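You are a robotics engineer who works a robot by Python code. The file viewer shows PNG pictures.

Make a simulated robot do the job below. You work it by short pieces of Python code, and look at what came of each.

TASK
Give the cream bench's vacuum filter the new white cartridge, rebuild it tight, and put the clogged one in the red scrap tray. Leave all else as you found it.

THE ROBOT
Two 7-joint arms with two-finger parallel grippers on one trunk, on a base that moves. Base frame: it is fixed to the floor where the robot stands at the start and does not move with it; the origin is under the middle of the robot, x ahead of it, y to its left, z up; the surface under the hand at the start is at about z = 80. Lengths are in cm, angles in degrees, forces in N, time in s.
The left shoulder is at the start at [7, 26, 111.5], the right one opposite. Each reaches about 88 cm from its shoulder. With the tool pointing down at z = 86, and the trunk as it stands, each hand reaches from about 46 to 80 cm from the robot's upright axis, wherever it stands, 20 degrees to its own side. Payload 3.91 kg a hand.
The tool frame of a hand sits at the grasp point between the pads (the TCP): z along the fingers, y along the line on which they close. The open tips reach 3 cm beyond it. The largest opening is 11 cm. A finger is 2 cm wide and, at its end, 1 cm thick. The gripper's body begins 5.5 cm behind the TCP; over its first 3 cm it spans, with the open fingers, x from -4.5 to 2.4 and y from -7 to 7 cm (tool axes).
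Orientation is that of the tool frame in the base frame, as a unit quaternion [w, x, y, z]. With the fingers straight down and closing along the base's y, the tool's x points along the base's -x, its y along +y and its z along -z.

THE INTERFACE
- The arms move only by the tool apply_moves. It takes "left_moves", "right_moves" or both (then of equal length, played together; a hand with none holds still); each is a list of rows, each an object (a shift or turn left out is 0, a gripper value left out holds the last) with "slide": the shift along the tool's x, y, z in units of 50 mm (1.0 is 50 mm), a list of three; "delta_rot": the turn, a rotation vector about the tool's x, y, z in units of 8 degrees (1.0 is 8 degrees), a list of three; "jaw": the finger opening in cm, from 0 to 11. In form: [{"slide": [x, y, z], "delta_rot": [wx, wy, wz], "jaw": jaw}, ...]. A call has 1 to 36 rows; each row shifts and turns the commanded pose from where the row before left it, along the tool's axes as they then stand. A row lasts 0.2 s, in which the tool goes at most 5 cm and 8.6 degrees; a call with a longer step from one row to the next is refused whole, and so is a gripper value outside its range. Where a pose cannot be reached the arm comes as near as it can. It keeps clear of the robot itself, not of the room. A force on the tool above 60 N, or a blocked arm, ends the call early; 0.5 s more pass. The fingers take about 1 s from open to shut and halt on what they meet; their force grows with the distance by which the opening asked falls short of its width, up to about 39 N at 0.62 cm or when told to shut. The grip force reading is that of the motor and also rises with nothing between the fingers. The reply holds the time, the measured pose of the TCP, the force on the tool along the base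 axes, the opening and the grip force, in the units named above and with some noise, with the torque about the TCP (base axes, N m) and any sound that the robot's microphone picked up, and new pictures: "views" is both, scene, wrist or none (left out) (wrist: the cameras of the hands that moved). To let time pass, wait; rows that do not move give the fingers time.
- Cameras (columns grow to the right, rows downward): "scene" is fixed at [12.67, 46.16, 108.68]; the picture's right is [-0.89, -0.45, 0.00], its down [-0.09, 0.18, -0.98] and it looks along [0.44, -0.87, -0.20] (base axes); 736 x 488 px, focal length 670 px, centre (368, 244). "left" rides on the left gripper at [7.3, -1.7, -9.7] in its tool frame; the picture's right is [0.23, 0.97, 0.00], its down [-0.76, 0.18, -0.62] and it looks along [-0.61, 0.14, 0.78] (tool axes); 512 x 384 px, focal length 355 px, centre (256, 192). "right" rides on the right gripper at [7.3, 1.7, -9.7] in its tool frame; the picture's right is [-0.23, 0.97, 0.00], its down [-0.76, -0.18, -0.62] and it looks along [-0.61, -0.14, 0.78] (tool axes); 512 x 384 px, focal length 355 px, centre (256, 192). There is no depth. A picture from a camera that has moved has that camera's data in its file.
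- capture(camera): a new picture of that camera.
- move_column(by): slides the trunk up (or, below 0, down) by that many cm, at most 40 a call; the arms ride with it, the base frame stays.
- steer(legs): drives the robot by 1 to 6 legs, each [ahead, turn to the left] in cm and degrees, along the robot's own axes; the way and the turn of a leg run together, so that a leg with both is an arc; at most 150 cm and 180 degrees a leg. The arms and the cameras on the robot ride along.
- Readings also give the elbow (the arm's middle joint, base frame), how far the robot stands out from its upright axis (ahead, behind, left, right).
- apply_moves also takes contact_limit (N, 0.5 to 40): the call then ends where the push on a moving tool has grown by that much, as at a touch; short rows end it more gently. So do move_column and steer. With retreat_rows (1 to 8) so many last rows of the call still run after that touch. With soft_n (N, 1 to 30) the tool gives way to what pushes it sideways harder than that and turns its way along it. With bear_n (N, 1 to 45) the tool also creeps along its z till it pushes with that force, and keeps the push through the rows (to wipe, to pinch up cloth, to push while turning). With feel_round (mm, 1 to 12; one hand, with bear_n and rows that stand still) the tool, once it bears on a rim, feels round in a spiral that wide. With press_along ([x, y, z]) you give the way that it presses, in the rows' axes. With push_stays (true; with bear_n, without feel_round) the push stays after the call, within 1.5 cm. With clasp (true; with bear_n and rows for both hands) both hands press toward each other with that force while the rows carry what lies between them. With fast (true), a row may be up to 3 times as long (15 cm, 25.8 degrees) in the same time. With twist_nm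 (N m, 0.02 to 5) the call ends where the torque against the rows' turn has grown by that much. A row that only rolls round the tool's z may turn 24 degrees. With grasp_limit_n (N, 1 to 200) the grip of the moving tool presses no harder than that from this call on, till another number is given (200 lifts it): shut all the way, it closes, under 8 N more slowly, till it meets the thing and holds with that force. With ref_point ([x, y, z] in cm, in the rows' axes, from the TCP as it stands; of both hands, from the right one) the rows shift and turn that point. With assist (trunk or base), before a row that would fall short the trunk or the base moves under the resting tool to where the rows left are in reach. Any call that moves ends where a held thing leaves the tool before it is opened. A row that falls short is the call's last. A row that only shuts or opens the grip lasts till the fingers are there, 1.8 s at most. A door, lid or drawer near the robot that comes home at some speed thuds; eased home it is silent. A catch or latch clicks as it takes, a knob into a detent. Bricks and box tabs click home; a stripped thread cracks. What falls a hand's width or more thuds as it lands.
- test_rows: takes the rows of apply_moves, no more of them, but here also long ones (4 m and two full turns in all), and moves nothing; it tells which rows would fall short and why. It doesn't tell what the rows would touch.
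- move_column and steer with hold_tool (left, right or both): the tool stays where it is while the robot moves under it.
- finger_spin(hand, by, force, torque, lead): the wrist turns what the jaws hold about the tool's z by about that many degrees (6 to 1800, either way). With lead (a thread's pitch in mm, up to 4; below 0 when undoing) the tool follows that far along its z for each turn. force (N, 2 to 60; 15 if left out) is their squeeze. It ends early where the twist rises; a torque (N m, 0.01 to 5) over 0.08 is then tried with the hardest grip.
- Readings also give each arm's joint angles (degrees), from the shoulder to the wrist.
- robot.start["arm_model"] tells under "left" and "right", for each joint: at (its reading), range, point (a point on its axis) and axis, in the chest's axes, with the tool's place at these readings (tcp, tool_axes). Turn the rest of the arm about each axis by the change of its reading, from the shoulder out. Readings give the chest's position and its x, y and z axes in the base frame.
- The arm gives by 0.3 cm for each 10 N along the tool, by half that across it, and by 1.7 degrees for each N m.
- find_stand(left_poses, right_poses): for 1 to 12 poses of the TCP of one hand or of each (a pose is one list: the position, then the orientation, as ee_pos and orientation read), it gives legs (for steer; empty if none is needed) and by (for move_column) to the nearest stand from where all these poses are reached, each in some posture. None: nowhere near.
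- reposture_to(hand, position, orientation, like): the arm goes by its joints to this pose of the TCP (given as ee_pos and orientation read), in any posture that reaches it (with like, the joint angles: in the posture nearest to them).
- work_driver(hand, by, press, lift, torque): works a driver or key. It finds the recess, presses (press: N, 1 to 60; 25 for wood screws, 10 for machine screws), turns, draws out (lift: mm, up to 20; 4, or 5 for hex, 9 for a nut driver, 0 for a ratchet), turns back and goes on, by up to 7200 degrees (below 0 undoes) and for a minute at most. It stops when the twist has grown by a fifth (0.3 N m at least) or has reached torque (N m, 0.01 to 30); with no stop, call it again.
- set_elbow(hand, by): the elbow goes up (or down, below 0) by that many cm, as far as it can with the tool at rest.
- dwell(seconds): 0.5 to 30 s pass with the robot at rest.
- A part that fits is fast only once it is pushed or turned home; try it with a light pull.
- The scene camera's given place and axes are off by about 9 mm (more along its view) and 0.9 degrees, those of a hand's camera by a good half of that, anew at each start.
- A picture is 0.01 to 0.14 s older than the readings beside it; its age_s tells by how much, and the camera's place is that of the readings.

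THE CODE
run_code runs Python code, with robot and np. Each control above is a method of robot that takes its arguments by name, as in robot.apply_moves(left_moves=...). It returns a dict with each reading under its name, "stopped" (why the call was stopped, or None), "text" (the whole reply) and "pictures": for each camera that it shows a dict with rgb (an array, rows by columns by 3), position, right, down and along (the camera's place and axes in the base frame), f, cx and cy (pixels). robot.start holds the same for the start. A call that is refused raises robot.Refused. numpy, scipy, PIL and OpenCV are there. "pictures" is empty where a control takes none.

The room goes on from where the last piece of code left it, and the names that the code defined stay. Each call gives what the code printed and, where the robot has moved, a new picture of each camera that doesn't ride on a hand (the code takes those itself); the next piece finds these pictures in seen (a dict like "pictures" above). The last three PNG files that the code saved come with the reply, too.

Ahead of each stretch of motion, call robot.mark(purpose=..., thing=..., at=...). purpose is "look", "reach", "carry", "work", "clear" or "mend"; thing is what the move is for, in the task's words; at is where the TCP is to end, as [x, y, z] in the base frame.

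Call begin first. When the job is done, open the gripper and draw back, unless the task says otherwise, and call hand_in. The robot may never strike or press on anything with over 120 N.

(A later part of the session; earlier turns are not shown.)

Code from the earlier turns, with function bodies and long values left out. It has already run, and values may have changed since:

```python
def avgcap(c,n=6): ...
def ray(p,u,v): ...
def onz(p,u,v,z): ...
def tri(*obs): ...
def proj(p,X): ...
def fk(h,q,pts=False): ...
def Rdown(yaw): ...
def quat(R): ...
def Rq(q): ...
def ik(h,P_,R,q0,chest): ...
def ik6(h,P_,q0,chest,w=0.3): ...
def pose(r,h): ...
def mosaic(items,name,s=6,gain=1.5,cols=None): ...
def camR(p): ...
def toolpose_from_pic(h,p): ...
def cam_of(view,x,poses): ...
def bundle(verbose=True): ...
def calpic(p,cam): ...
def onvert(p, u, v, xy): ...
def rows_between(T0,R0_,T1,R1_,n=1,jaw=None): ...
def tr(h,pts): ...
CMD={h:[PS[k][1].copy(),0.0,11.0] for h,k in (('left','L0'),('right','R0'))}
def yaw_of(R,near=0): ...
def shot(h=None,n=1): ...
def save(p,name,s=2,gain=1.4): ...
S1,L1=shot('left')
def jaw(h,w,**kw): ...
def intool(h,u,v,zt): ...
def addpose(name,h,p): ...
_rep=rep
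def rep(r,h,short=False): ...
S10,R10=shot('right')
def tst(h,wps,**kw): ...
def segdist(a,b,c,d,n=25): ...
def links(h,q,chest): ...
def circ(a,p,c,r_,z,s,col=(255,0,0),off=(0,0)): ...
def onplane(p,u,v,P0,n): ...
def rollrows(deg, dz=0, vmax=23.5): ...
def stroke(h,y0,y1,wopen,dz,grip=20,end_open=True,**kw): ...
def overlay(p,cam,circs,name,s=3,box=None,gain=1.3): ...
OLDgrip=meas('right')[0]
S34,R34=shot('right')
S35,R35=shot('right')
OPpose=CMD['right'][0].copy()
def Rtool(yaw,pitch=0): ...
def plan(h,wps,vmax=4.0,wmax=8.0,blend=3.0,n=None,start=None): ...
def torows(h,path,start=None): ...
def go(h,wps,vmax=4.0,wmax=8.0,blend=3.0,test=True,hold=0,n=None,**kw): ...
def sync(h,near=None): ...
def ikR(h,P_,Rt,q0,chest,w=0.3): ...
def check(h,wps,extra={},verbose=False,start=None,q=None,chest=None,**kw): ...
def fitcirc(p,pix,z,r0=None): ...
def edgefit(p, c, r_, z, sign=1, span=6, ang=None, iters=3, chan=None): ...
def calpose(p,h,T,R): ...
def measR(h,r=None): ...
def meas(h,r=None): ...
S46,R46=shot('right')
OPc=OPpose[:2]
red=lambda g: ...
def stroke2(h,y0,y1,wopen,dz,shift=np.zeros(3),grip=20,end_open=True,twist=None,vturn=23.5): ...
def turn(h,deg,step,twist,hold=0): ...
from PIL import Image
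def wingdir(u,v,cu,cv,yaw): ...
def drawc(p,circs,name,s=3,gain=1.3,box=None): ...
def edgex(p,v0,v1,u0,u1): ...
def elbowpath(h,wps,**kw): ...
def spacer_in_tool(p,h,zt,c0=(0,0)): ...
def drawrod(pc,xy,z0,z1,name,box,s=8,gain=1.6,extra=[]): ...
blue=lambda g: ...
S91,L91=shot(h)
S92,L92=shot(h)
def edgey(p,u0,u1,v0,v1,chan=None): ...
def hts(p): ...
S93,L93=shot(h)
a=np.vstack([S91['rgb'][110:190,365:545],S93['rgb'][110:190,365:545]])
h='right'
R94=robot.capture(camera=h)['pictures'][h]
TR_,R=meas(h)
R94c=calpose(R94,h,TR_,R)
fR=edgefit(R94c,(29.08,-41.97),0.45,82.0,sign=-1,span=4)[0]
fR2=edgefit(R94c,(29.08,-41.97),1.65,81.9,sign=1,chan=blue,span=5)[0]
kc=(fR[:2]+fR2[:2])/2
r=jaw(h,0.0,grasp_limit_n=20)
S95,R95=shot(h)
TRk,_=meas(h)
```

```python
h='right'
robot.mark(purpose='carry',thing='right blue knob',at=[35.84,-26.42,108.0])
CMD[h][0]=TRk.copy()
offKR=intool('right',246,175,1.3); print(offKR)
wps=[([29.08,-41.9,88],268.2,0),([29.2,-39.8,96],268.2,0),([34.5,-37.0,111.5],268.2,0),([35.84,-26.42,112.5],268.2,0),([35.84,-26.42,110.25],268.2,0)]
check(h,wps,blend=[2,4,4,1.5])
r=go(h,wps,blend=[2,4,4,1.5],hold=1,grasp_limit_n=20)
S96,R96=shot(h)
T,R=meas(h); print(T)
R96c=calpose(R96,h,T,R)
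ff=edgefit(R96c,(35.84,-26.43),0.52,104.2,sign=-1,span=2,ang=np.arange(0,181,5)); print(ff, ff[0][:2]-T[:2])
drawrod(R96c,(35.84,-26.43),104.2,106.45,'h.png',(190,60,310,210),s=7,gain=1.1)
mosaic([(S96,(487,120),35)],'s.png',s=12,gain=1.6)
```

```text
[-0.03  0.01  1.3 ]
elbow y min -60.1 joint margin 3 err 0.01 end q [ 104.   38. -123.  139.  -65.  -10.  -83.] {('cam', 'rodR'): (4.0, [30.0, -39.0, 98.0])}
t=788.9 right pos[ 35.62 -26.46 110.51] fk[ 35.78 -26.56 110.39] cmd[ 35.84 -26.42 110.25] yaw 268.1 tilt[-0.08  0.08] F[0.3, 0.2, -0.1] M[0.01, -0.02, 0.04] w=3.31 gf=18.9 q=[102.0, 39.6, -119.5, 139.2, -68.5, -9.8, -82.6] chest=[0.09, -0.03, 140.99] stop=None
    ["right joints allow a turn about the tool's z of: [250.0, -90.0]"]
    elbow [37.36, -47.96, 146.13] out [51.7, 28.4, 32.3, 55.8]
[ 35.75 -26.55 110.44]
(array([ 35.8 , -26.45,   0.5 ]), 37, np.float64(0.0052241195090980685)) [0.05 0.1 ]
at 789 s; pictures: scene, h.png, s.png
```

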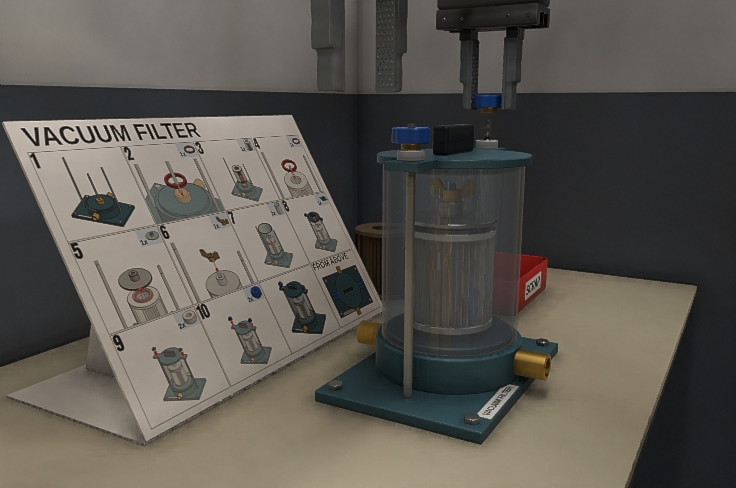

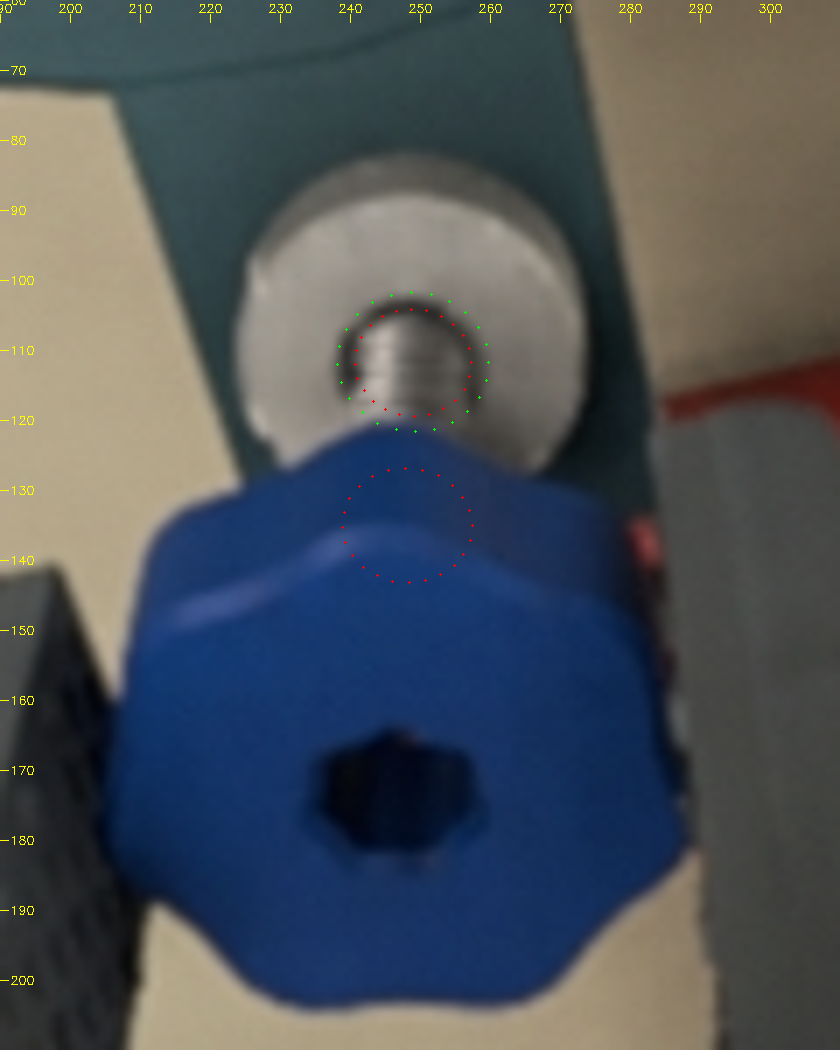

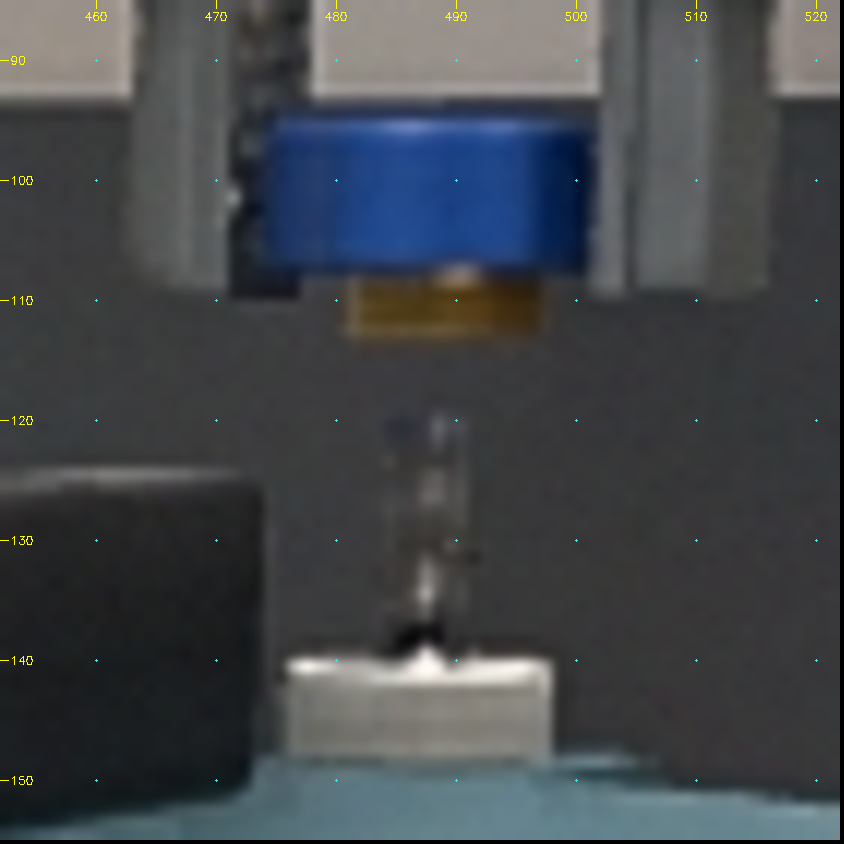

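```python
h='right'
CMD[h][0]=T.copy()
tgt=T[:2]+[0.06,0.09]
r=go(h,[([tgt[0],tgt[1],110.25],268.15,0),([tgt[0],tgt[1],107.55],268.15,0)],vmax=0.25,blend=0.05,contact_limit=6)
S97,R97=shot(h)
T,R=meas(h); print(T)
mosaic([(R97,(248,160),55),(S97,(487,125),35)],'h.png',s=8,gain=1.4)
```

```text
t=792.0 right pos[ 35.64 -26.22 108.11] fk[ 35.71 -26.38 108.15] cmd[ 35.81 -26.46 107.55] yaw 268.1 tilt[-0.24  0.09] F[-3.2, 0.1, -1.1] M[0.03, 0.09, 0.04] w=3.31 gf=19.1 q=[97.9, 39.0, -120.0, 136.6, -67.8, -13.1, -84.7] chest=[-0.13, -0.09, 141.15] stop=stopped in row 13 (right hand): the force on the tool changed by as much as was asked; the commanded pose now lies on the row's line, as far along as the tool got
    ["right joints allow a turn about the tool's z of: [250.0, -80.0]", "stopped in row 13 (right hand): the force on the tool changed by as much as was asked; the commanded pose now lies on the row's line, as far along as the tool got"]
    elbow [38.19, -47.69, 143.91] out [51.7, 28.4, 32.3, 55.5]
sync right [ 35.76 -26.34 108.09] 268.0 [0.06 0.25 0.  ]
[ 35.76 -26.34 108.09]
at 792 s; pictures: scene, h.png
```

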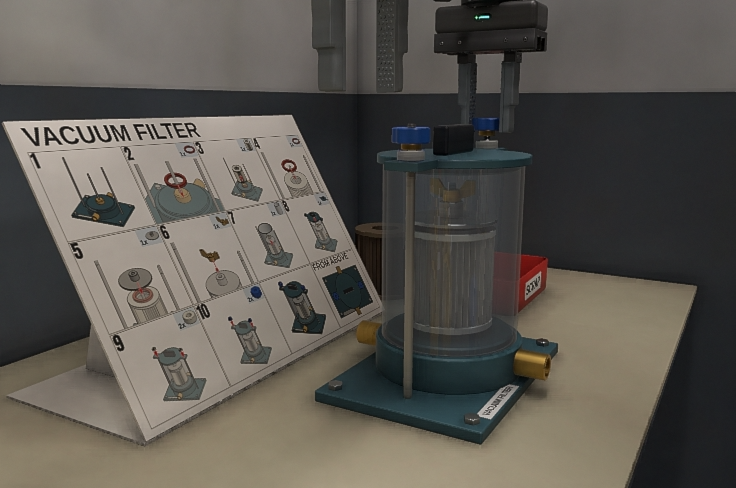

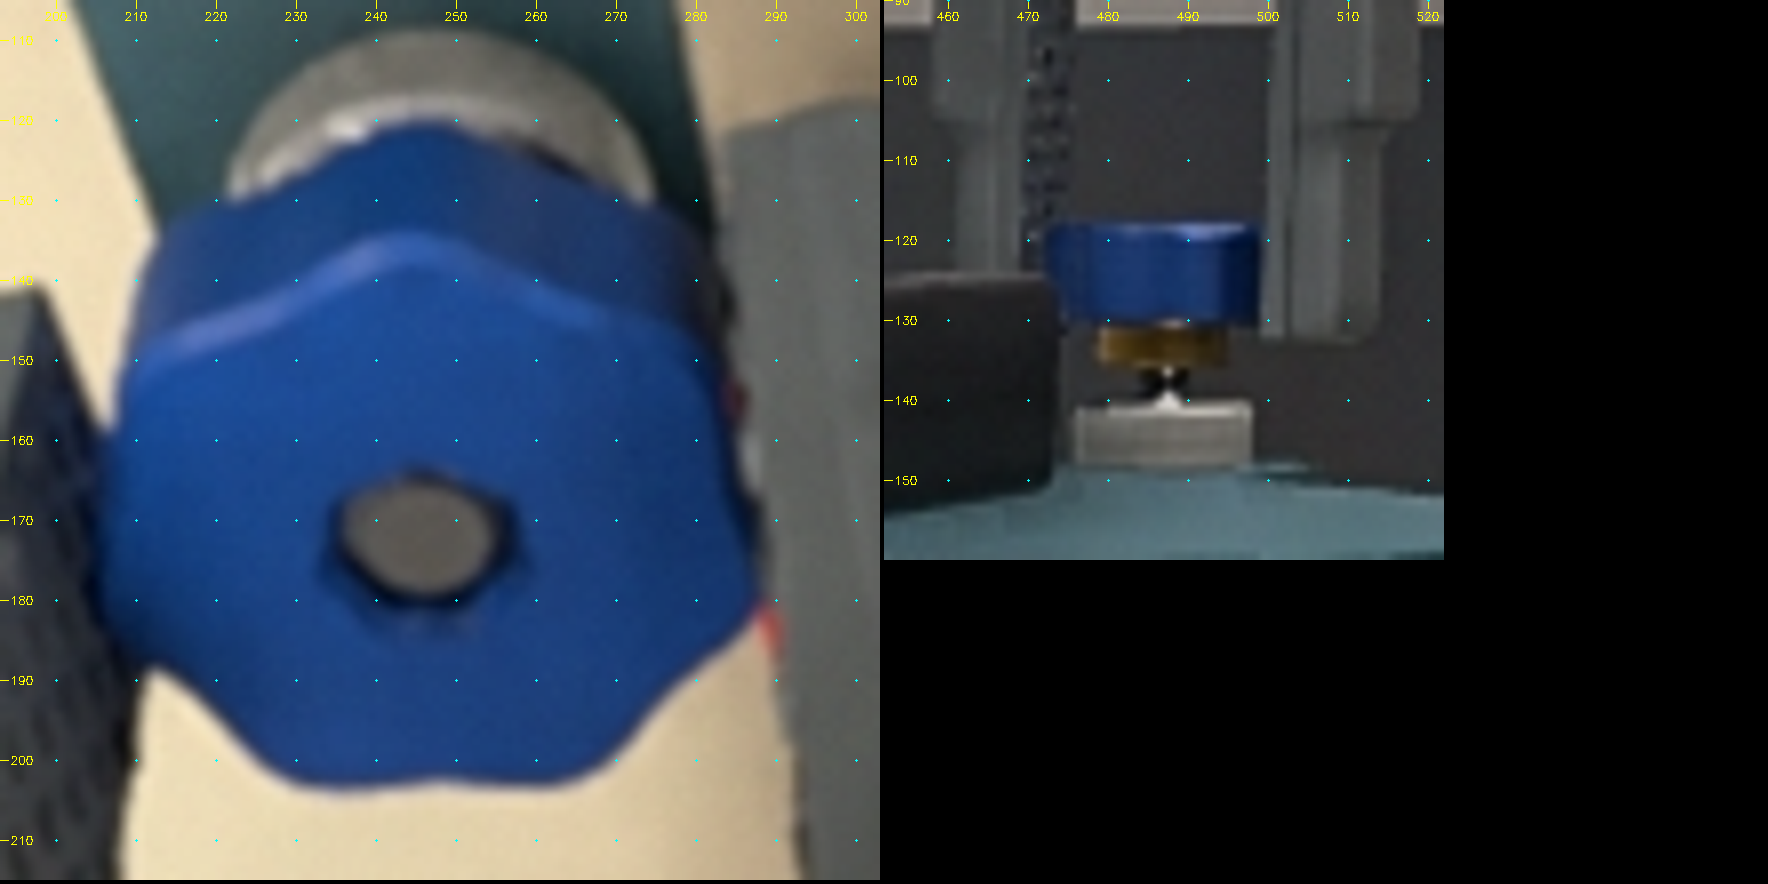

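```python
h='right'
robot.mark(purpose='work',thing='right blue knob',at=[35.82,-26.42,107.5])
r=robot.finger_spin(hand='right',by=1700,force=15,torque=0.5,lead=1.25)
print('\n'.join(l for l in r['text'].split('\n') if not l.startswith('left') and not l.startswith('chest'))); LAST=r
S98,R98=shot(h); print(hts(S98))
a=np.vstack([S1['rgb'][110:190,365:545],S98['rgb'][110:190,365:545]])
Image.fromarray(np.clip(a*1.6,0,255).astype(np.uint8)).resize((1440,1280),Image.BICUBIC).save('s.png')
```

```text
clock: 854.4
right_ee_pos: [35.82, -26.38, 107.53]
right_orientation: [-0.001, -0.32, 0.947, 0.001]
right_wrist_force: [-0.6, 0.2, 0.8]
right_mean force: [-0.15, 0.36, -0.02]
right_moment: [-0.03, -0.02, -0.02]
right_grip_width: 5.14
right_gripper_force: 0.1
right_joint angles: [83.6, 42.8, -100.0, 136.6, -83.5, -13.5, 146.2]
right_elbow: [36.66, -49.44, 137.46]
trunk travel left (down, up): [-92.0, 2.0]
robot x, y, heading: [-0.0, -0.01, 0.0]
stands out: [51.8, 28.4, 32.3, 56.5]
fingers rolled: 1130.0
strokes: 7
{'knobtop': np.float64(126.95), 'knobbot': np.float64(143.91), 'spbot': np.float64(161.0), 'earbot': np.float64(171.1), 'rspacer': np.float64(140.82)}
at 854 s; pictures: scene, s.png
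```

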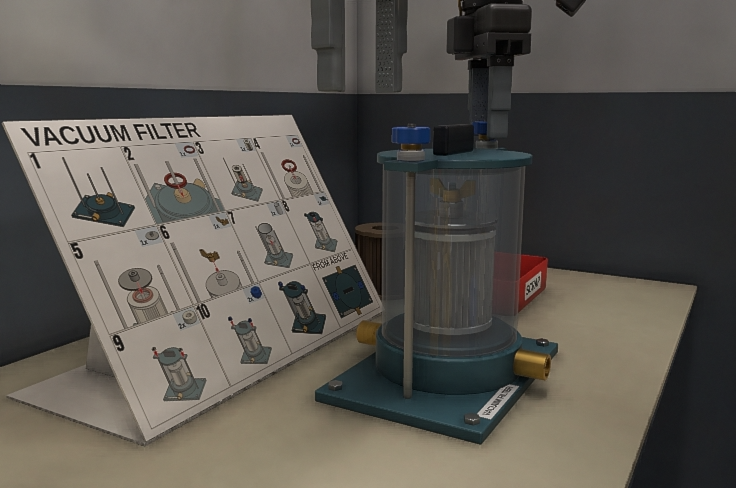

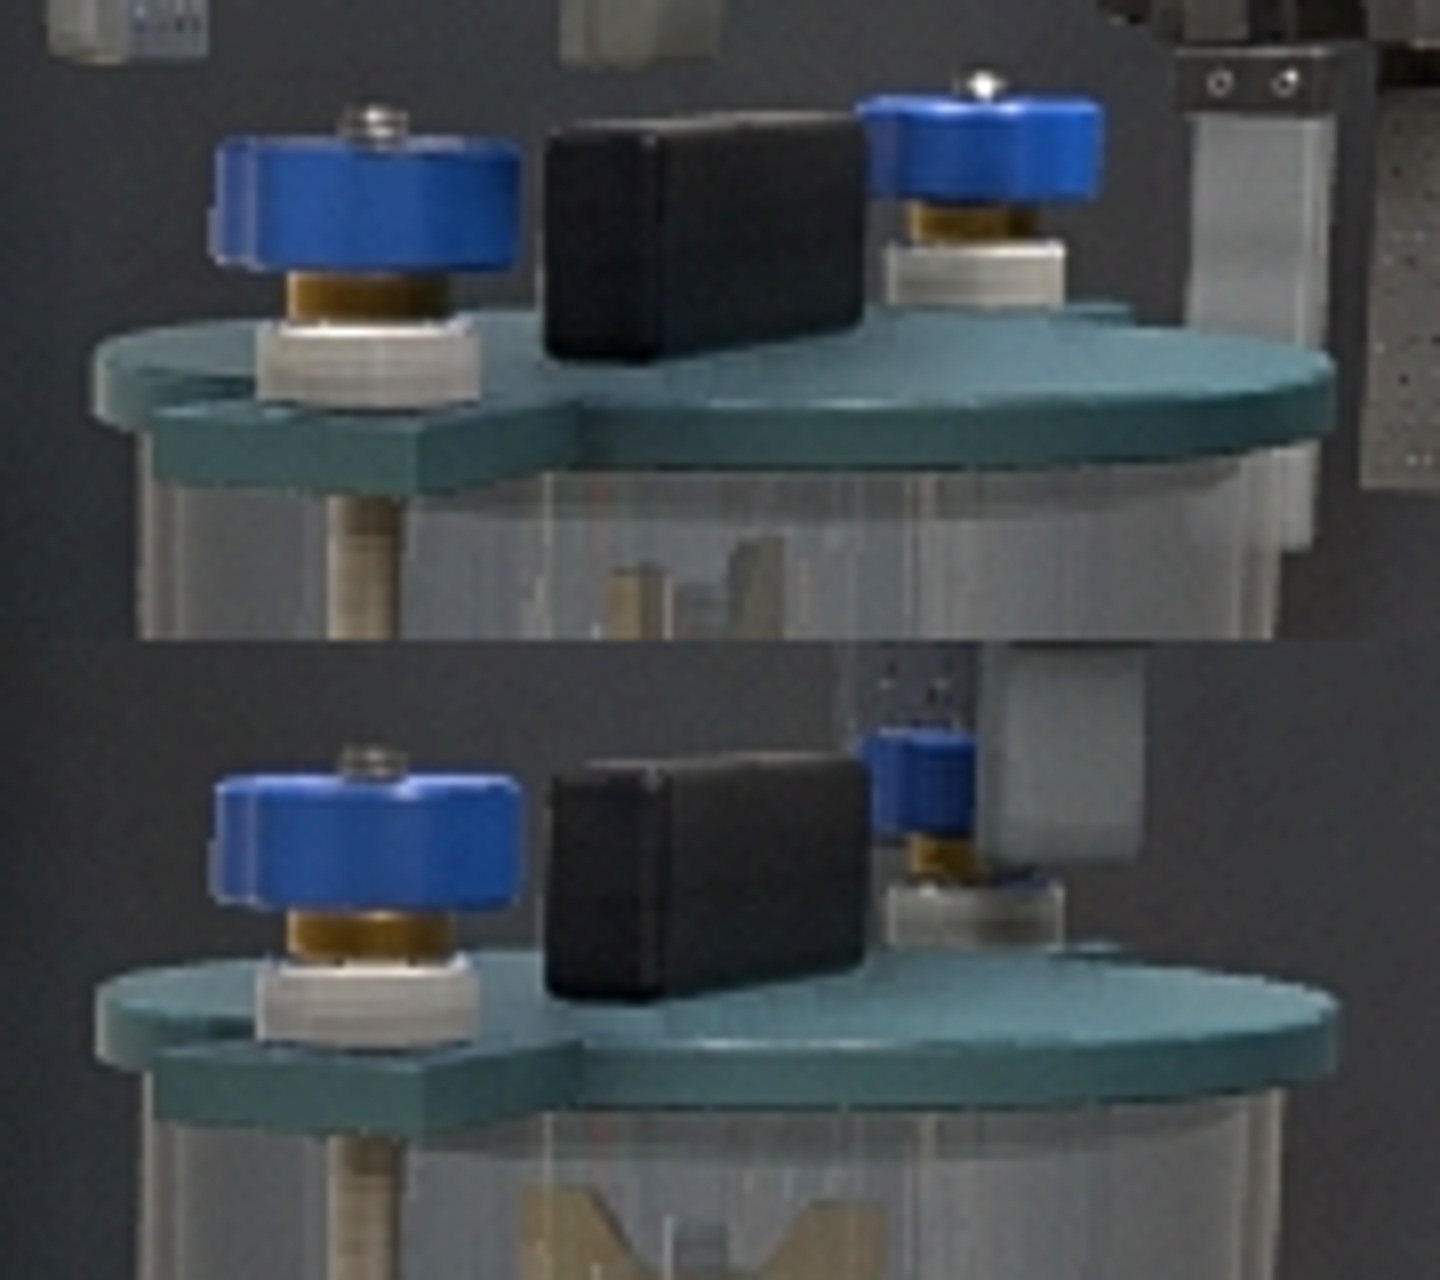

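```python
r=robot.finger_spin(hand='right',by=600,force=15,torque=0.55,lead=1.25)
print('\n'.join(l for l in r['text'].split('\n') if not l.startswith('left') and not l.startswith('chest'))); LAST=r
S99,R99=shot(h); print(hts(S99))
a=np.vstack([S1['rgb'][110:190,365:545],S99['rgb'][110:190,365:545]])
Image.fromarray(np.clip(a*1.6,0,255).astype(np.uint8)).resize((1440,1280),Image.BICUBIC).save('s.png')
mosaic([(R99,(248,160),60)],'h.png',s=7,gain=1.2)
```

```text
clock: 901.9
right_ee_pos: [35.88, -26.51, 107.23]
right_orientation: [-0.002, 0.776, -0.631, -0.004]
right_wrist_force: [0.6, -0.5, -0.6]
right_mean force: [-0.15, -0.01, 0.22]
right_moment: [-0.04, 0.0, 0.01]
right_grip_width: 5.07
right_gripper_force: 0.1
right_joint angles: [81.5, 43.6, -97.2, 136.2, -84.8, -13.6, 80.6]
right_elbow: [36.37, -50.19, 136.57]
trunk travel left (down, up): [-92.2, 1.8]
robot x, y, heading: [-0.0, -0.01, 0.0]
stands out: [51.8, 28.4, 32.3, 56.8]
fingers rolled: 470.0
strokes: 5
stopped: the twist at the wrist rose to the torque asked for
{'knobtop': np.float64(126.92), 'knobbot': np.float64(143.9), 'spbot': np.float64(160.24), 'earbot': np.float64(170.88), 'rspacer': np.float64(140.82)}
at 902 s; pictures: scene, s.png, h.png
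```

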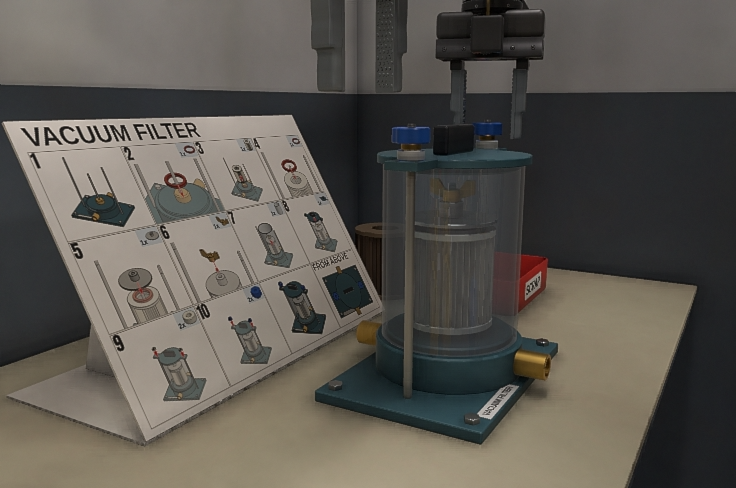

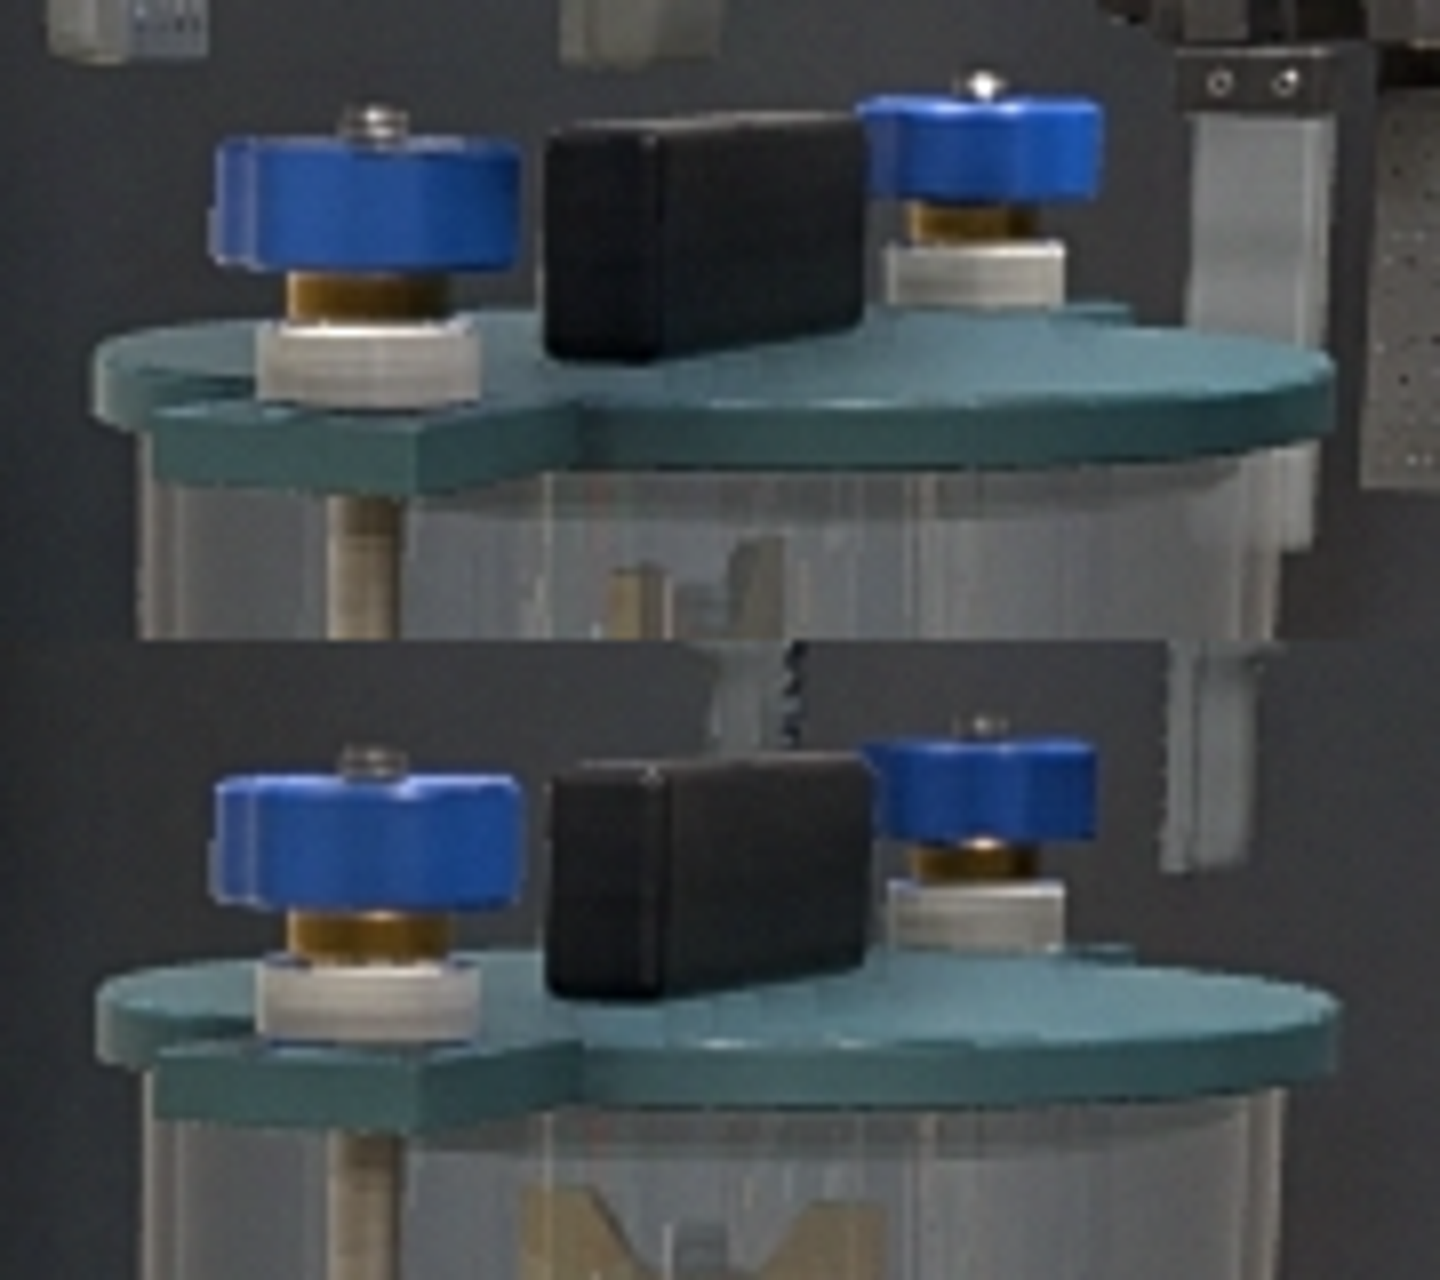

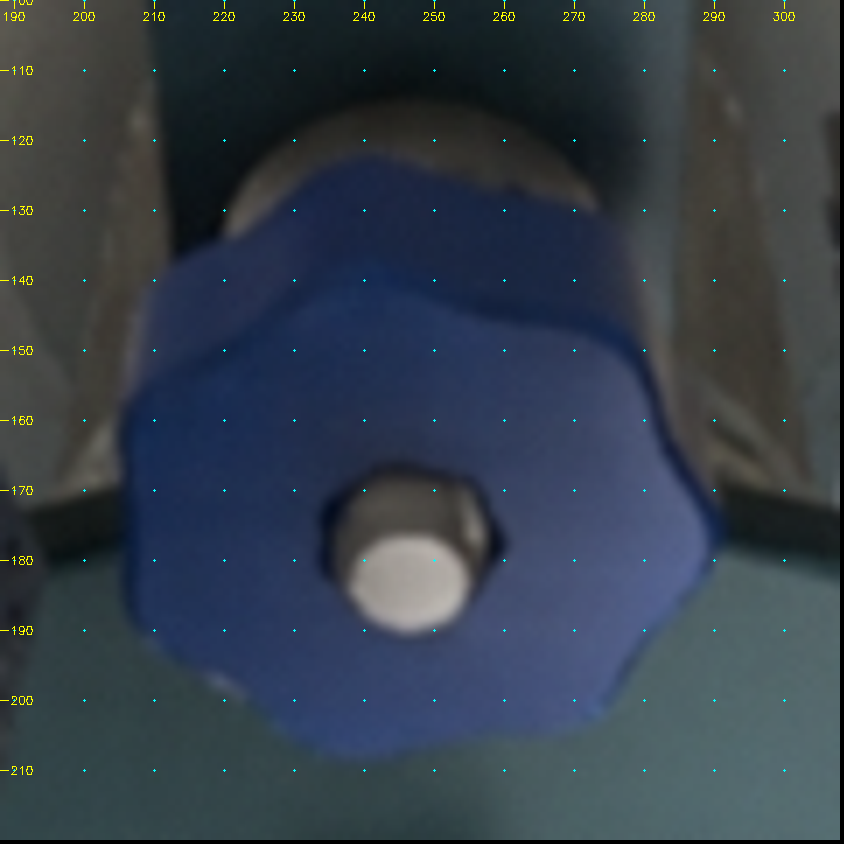

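```python
h='right'
CMD[h][2]=5.1; sync(h,102)
print(OPpose, OPc if 'OPc' in globals() else None, OLDgrip[0])
wps=[([35.88,-26.5,111.5],105,5.1),([52,-40.5,108],190,10.6),([56.2,-42.46,101],200,10.6),([56.2,-42.46,94.5],200,10.6)]
check(h,wps,blend=[1.8,5,3]); print(tst(h,wps))
w2=wps+[([56.2,-42.46,90.1],200,10.6),([56.2,-42.46,97.5],200,0),([43.2,-46.8,97.5],200,0),([43.2,-46.8,90.5],200,0)]
elbowpath(h,w2,blend=[1.8,5,3,1,0.1,2,2])
print(tst(h,w2))
Image.fromarray(np.hstack([R34['rgb'],R35['rgb'],R46['rgb']])).resize((1920,480)).save('h.png')
```

```text
sync right [ 35.9  -26.56 107.35] 101.8 [0.5  0.19 0.  ]
[ 56.29 -42.55  90.1 ] [ 56.29 -42.55] 36.162551326407474
elbow y min -53.1 joint margin 6 err 0.01 end q [  75.   40. -106.   64.  -61.    0.  -85.] {}
every row is in reach
[ 36. -27. 109. 103.] [ 100.   38. -123.  137.  -66.  -13.   81.] 0.01 [ 38.  -47.6 145.2]
[ 36. -27. 111. 106.] [ 105.   39. -123.  138.  -66.   -9.   78.] 0.01 [ 37.4 -47.9 147.5]
[ 38. -28. 111. 114.] [ 105.   42. -122.  135.  -66.   -7.   65.] 0.01 [ 36.4 -49.2 147.5]
[ 39. -29. 111. 122.] [ 104.   44. -122.  132.  -67.   -6.   52.] 0.0 [ 35.6 -50.4 146.9]
[ 41. -31. 110. 130.] [ 104.   45. -121.  128.  -67.   -5.   39.] 0.0 [ 34.9 -51.3 146.5]
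[ 42. -32. 110. 138.] [ 103.   47. -121.  124.  -67.   -4.   26.] 0.0 [ 34.4 -51.9 146.1]
[ 44. -33. 110. 145.] [ 103.   48. -121.  120.  -67.   -3.   14.] 0.0 [ 34.  -52.4 145.7]
[ 45. -34. 110. 153.] [ 102.   49. -121.  116.  -67.   -2.    2.] 0.0 [ 33.7 -52.8 145.3]
[ 47. -36. 109. 161.] [ 101.   49. -120.  112.  -67.   -1.  -11.] 0.0 [ 33.5 -53.  145. ]
[ 48. -37. 109. 169.] [ 100.   49. -120.  107.  -67.    0.  -23.] 0.0 [ 33.5 -53.1 144.6]
[ 50. -38. 108. 177.] [  99.   49. -119.  102.  -67.    1.  -35.] 0.0 [ 33.6 -53.  144.2]
[ 51. -40. 108. 185.] [  98.   49. -119.   97.  -67.    2.  -47.] 0.0 [ 34.  -52.7 143.4]
[ 53. -41. 106. 192.] [  94.   47. -117.   89.  -66.    3.  -61.] 0.0 [ 34.7 -52.1 141.8]
[ 55. -42. 103. 198.] [  88.   45. -114.   79.  -65.    3.  -72.] 0.0 [ 35.7 -50.8 139. ]
[ 56. -42.  99. 200.] [  82.   43. -110.   71.  -63.    2.  -80.] 0.0 [ 36.3 -49.5 135.9]
[ 56. -42.  95. 200.] [  75.   41. -107.   65.  -62.    1.  -84.] 0.0 [ 36.4 -48.5 132.7]
[ 56. -42.  91. 200.] [  69.   38. -102.   57.  -60.   -1.  -89.] 0.0 [ 36.4 -46.9 129.4]
[ 56. -42.  93. 200.] [  72.   39. -105.   61.  -61.   -0.  -86.] 0.0 [ 36.4 -47.8 131.2]
[ 56. -43.  97. 200.] [  79.   42. -109.   69.  -62.    1.  -81.] 0.0 [ 36.  -49.5 134.4]
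[ 52. -44.  98. 200.] [  79.   49. -108.   80.  -62.   -3.  -79.] 0.0 [ 33.4 -52.6 135.1]
[ 48. -45.  98. 200.] [  78.   55. -107.   88.  -62.   -6.  -77.] 0.0 [ 30.5 -55.2 135.2]
[ 45. -46.  97. 200.] [  76.   60. -106.   95.  -62.   -9.  -77.] 0.0 [ 27.5 -57.5 135.2]
[ 43. -47.  94. 200.] [  68.   61. -101.   93.  -60.  -12.  -80.] 0.0 [ 26.3 -57.7 132.9]
[ 43. -47.  92. 200.] [ 63.  59. -98.  89. -58. -13. -83.] 0.0 [ 26.3 -57.1 130.9]
[ 43. -47.  90. 200.] [ 60.  58. -96.  87. -57. -13. -85.] 0.0 [ 26.3 -56.7 129.9]
every row is in reach
at 902 s; pictures: scene, h.png
```

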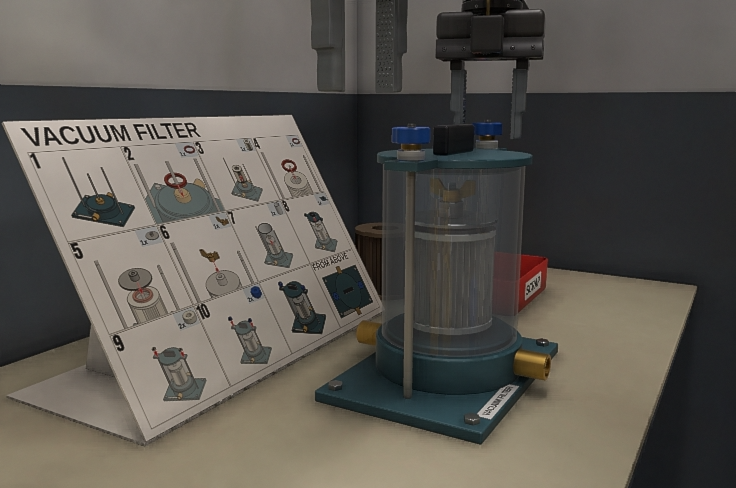

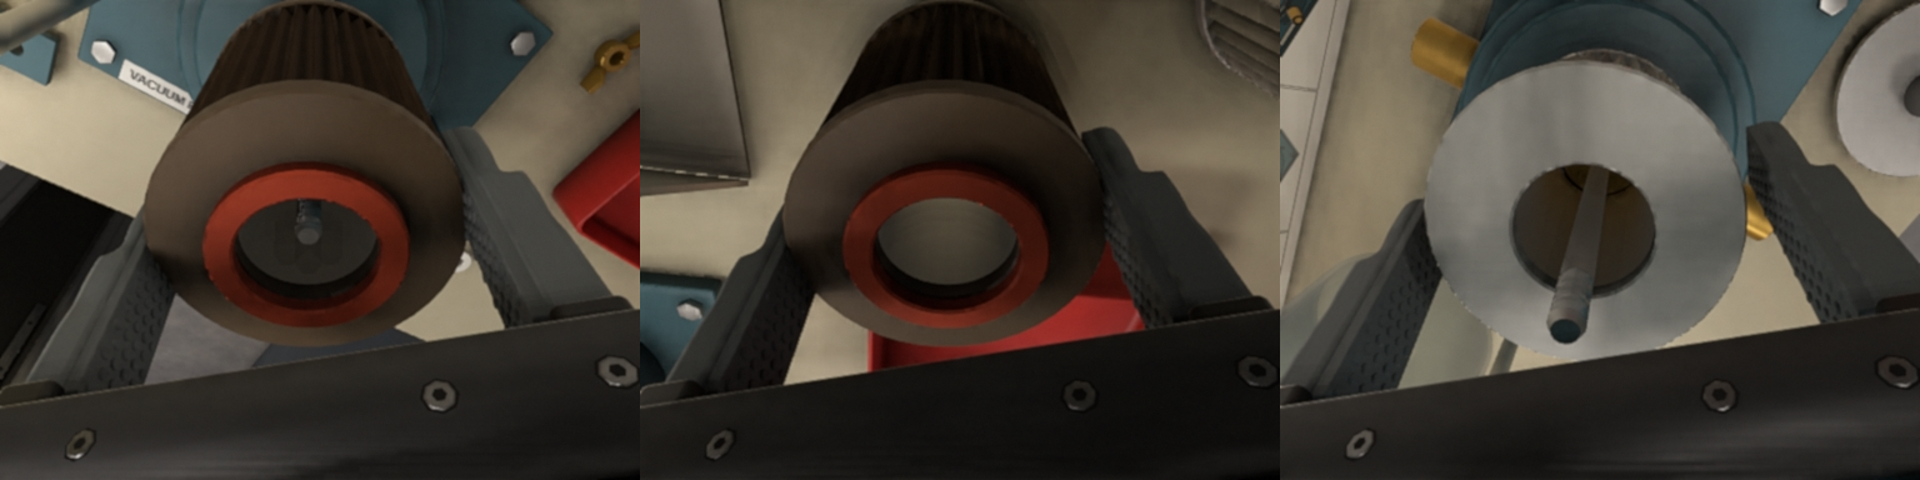

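```python
h='right'
robot.mark(purpose='reach',thing='clogged cartridge',at=[56.2,-42.46,90.1])
wps=[([35.88,-26.55,112.0],104,5.1),([51.5,-41.0,109],190,10.6),([56.2,-42.46,101],200,10.6),([56.2,-42.46,94.3],200,10.6)]
r=go(h,wps,blend=[1.5,5,3])
h='left'
robot.mark(purpose='reach',thing='left blue knob',at=[36.57,-7.63,107.7])
sync(h,162)
r=go(h,[([36.55,-7.63,112.0],162,5.0),([36.55,-7.63,107.75],162,5.0)],blend=1.5,vmax=2.5,hold=1)
S100,L100=shot(h); T,R=meas(h); print(T)
mosaic([(L100,(248,160),60),(S100,(412,135),50)],'h.png',s=7,gain=1.3)
```

```text
t=906.1 right pos[ 56.19 -42.35  94.21] fk[ 55.97 -42.17  94.35] cmd[ 56.2  -42.46  94.3 ] yaw 199.8 tilt[ 0.02 -0.11] F[-1.5, -0.6, -0.8] M[0.0, -0.03, -0.01] w=10.55 gf=0.0 q=[81.5, 38.0, -124.2, 67.3, -50.7, 7.8, -75.6] chest=[-0.1, 0.06, 141.53] stop=None
    ["right joints allow a turn about the tool's z of: [270.0, -100.0]"]
    elbow [37.85, -47.2, 134.98] out [66.1, 28.4, 32.3, 55.2]
sync left [ 36.74   1.18 111.89] 161.9 [-0.08  0.06  0.  ]
t=908.1 left pos[ 36.45  -7.8  107.81] fk[ 36.35  -7.63 107.81] cmd[ 36.55  -7.63 107.75] yaw 161.9 tilt[-0.11  0.02] F[0.7, 0.1, -0.2] M[-0.02, -0.02, -0.01] w=4.96 gf=0.1 q=[96.5, -15.3, -110.2, 101.6, -67.2, 1.9, 8.1] chest=[-0.05, -0.02, 140.42] stop=None
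    ["left joints allow a turn about the tool's z of: [170.0, -160.0]"]
    elbow [42.54, 13.21, 143.43] out [66.1, 28.4, 33.0, 55.7]
[ 36.47  -7.71 107.81]
at 908 s; pictures: scene, h.png
```

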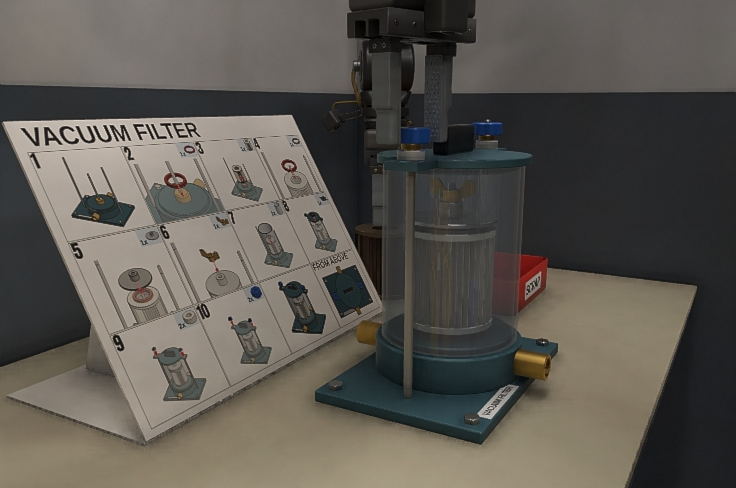

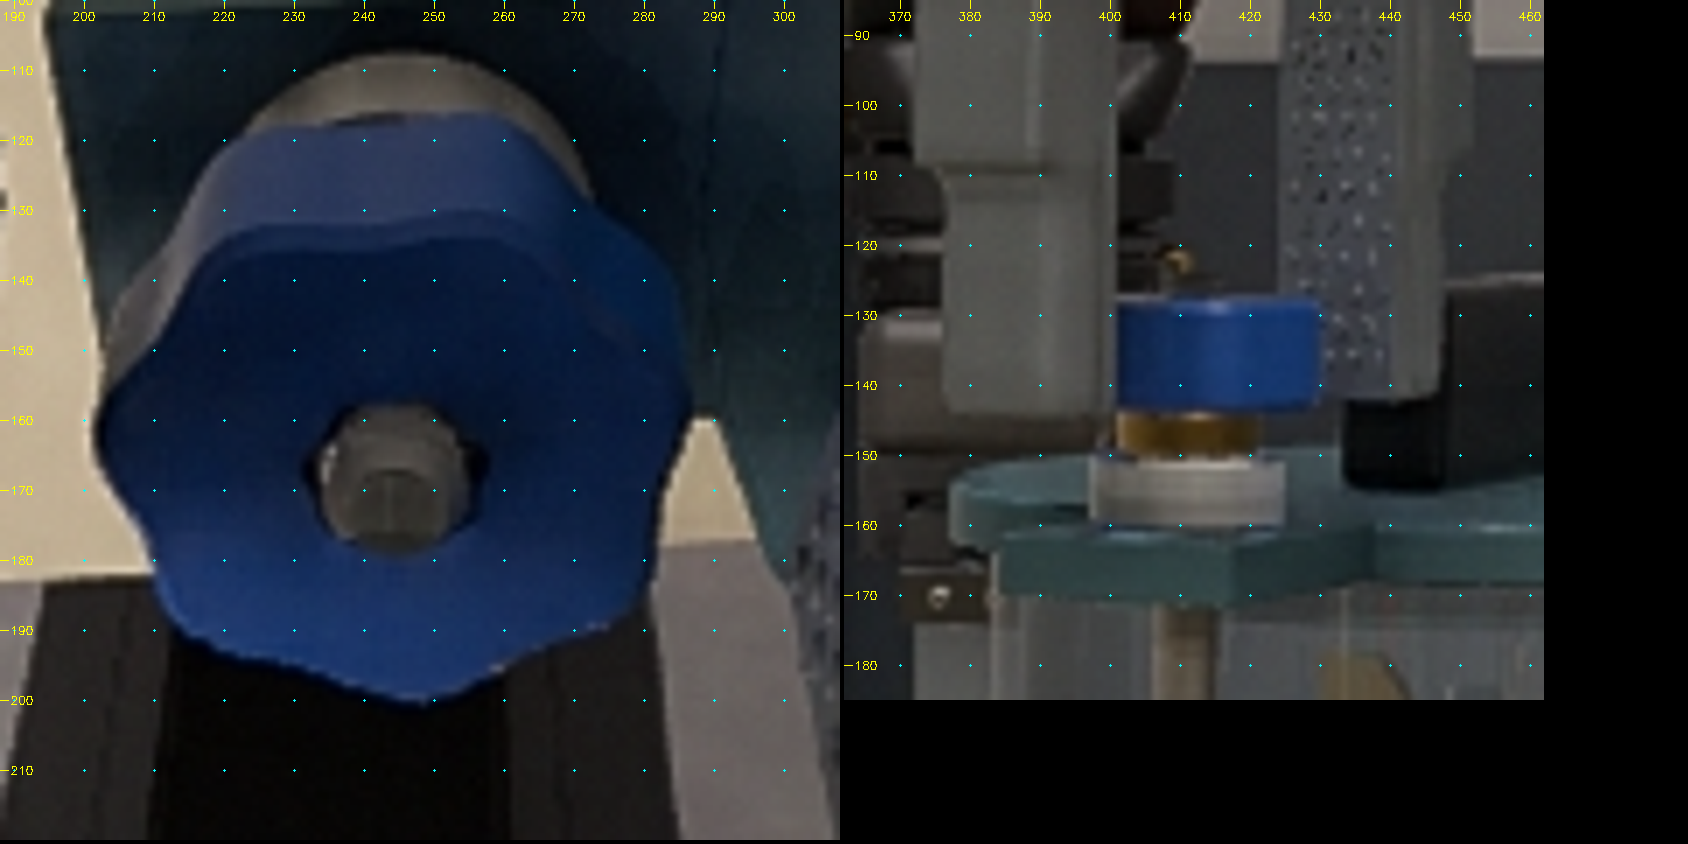

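```python
h='left'
c=intool('left',244.7,173,T[2]-106.45); print(c)
robot.mark(purpose='work',thing='left blue knob',at=[36.57,-7.62,107.7])
rows=[{'slide':[c[0]/5*0.8,c[1]/5*0.8,0.02],'jaw':4.2},{'jaw':0.0}]
rows+=[{'slide':[0,0,0.125*4/360/5],'delta_rot':[0,0,4/8]} for i in range(34)]
print(robot.test_rows(left_moves=rows)['text'])
r=robot.apply_moves(left_moves=rows,twist_nm=0.55,grasp_limit_n=200); CMD[h][2]=0; _rep(r,h); sync(h,110)
S101,L101=shot(h); print(hts(S101))
mosaic([(L100,(248,160),60),(L101,(248,160),60)],'h.png',s=7,gain=1.3)
a=np.vstack([S1['rgb'][110:190,365:545],S101['rgb'][110:190,365:545]])
Image.fromarray(np.clip(a*1.6,0,255).astype(np.uint8)).resize((1440,1280),Image.BICUBIC).save('s.png')
```

```text
[ 0.01 -0.12  1.36]
every row is in reach
t=915.0 left pos[ 36.6   -7.56 107.67] fk[ 36.51  -7.58 107.73] cmd[ 36.55  -7.63 107.75] yaw 80.3 tilt[-0.16  0.01] F[0.8, 0.7, -0.6] M[0.02, 0.15, -0.14] w=3.06 gf=39.0 q=[100.7, -17.2, -115.9, 102.1, -59.5, 4.3, -71.6] chest=[0.05, 0.03, 140.73] stop=stopped in row 24 (left hand): the torque grew by the amount asked; the commanded pose is now the measured one
    ["left joints allow a turn about the tool's z of: [100.0, -250.0]", 'stopped in row 24 (left hand): the torque grew by the amount asked; the commanded pose is now the measured one']
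sync left [ 36.61  -7.57 107.7 ] 80.3 [ 0.02  0.14 -0.  ]
{'knobtop': np.float64(127.98), 'knobbot': np.float64(144.03), 'spbot': np.float64(161.12), 'earbot': np.float64(171.15), 'rspacer': np.float64(140.98)}
at 915 s; pictures: scene, h.png, s.png
```

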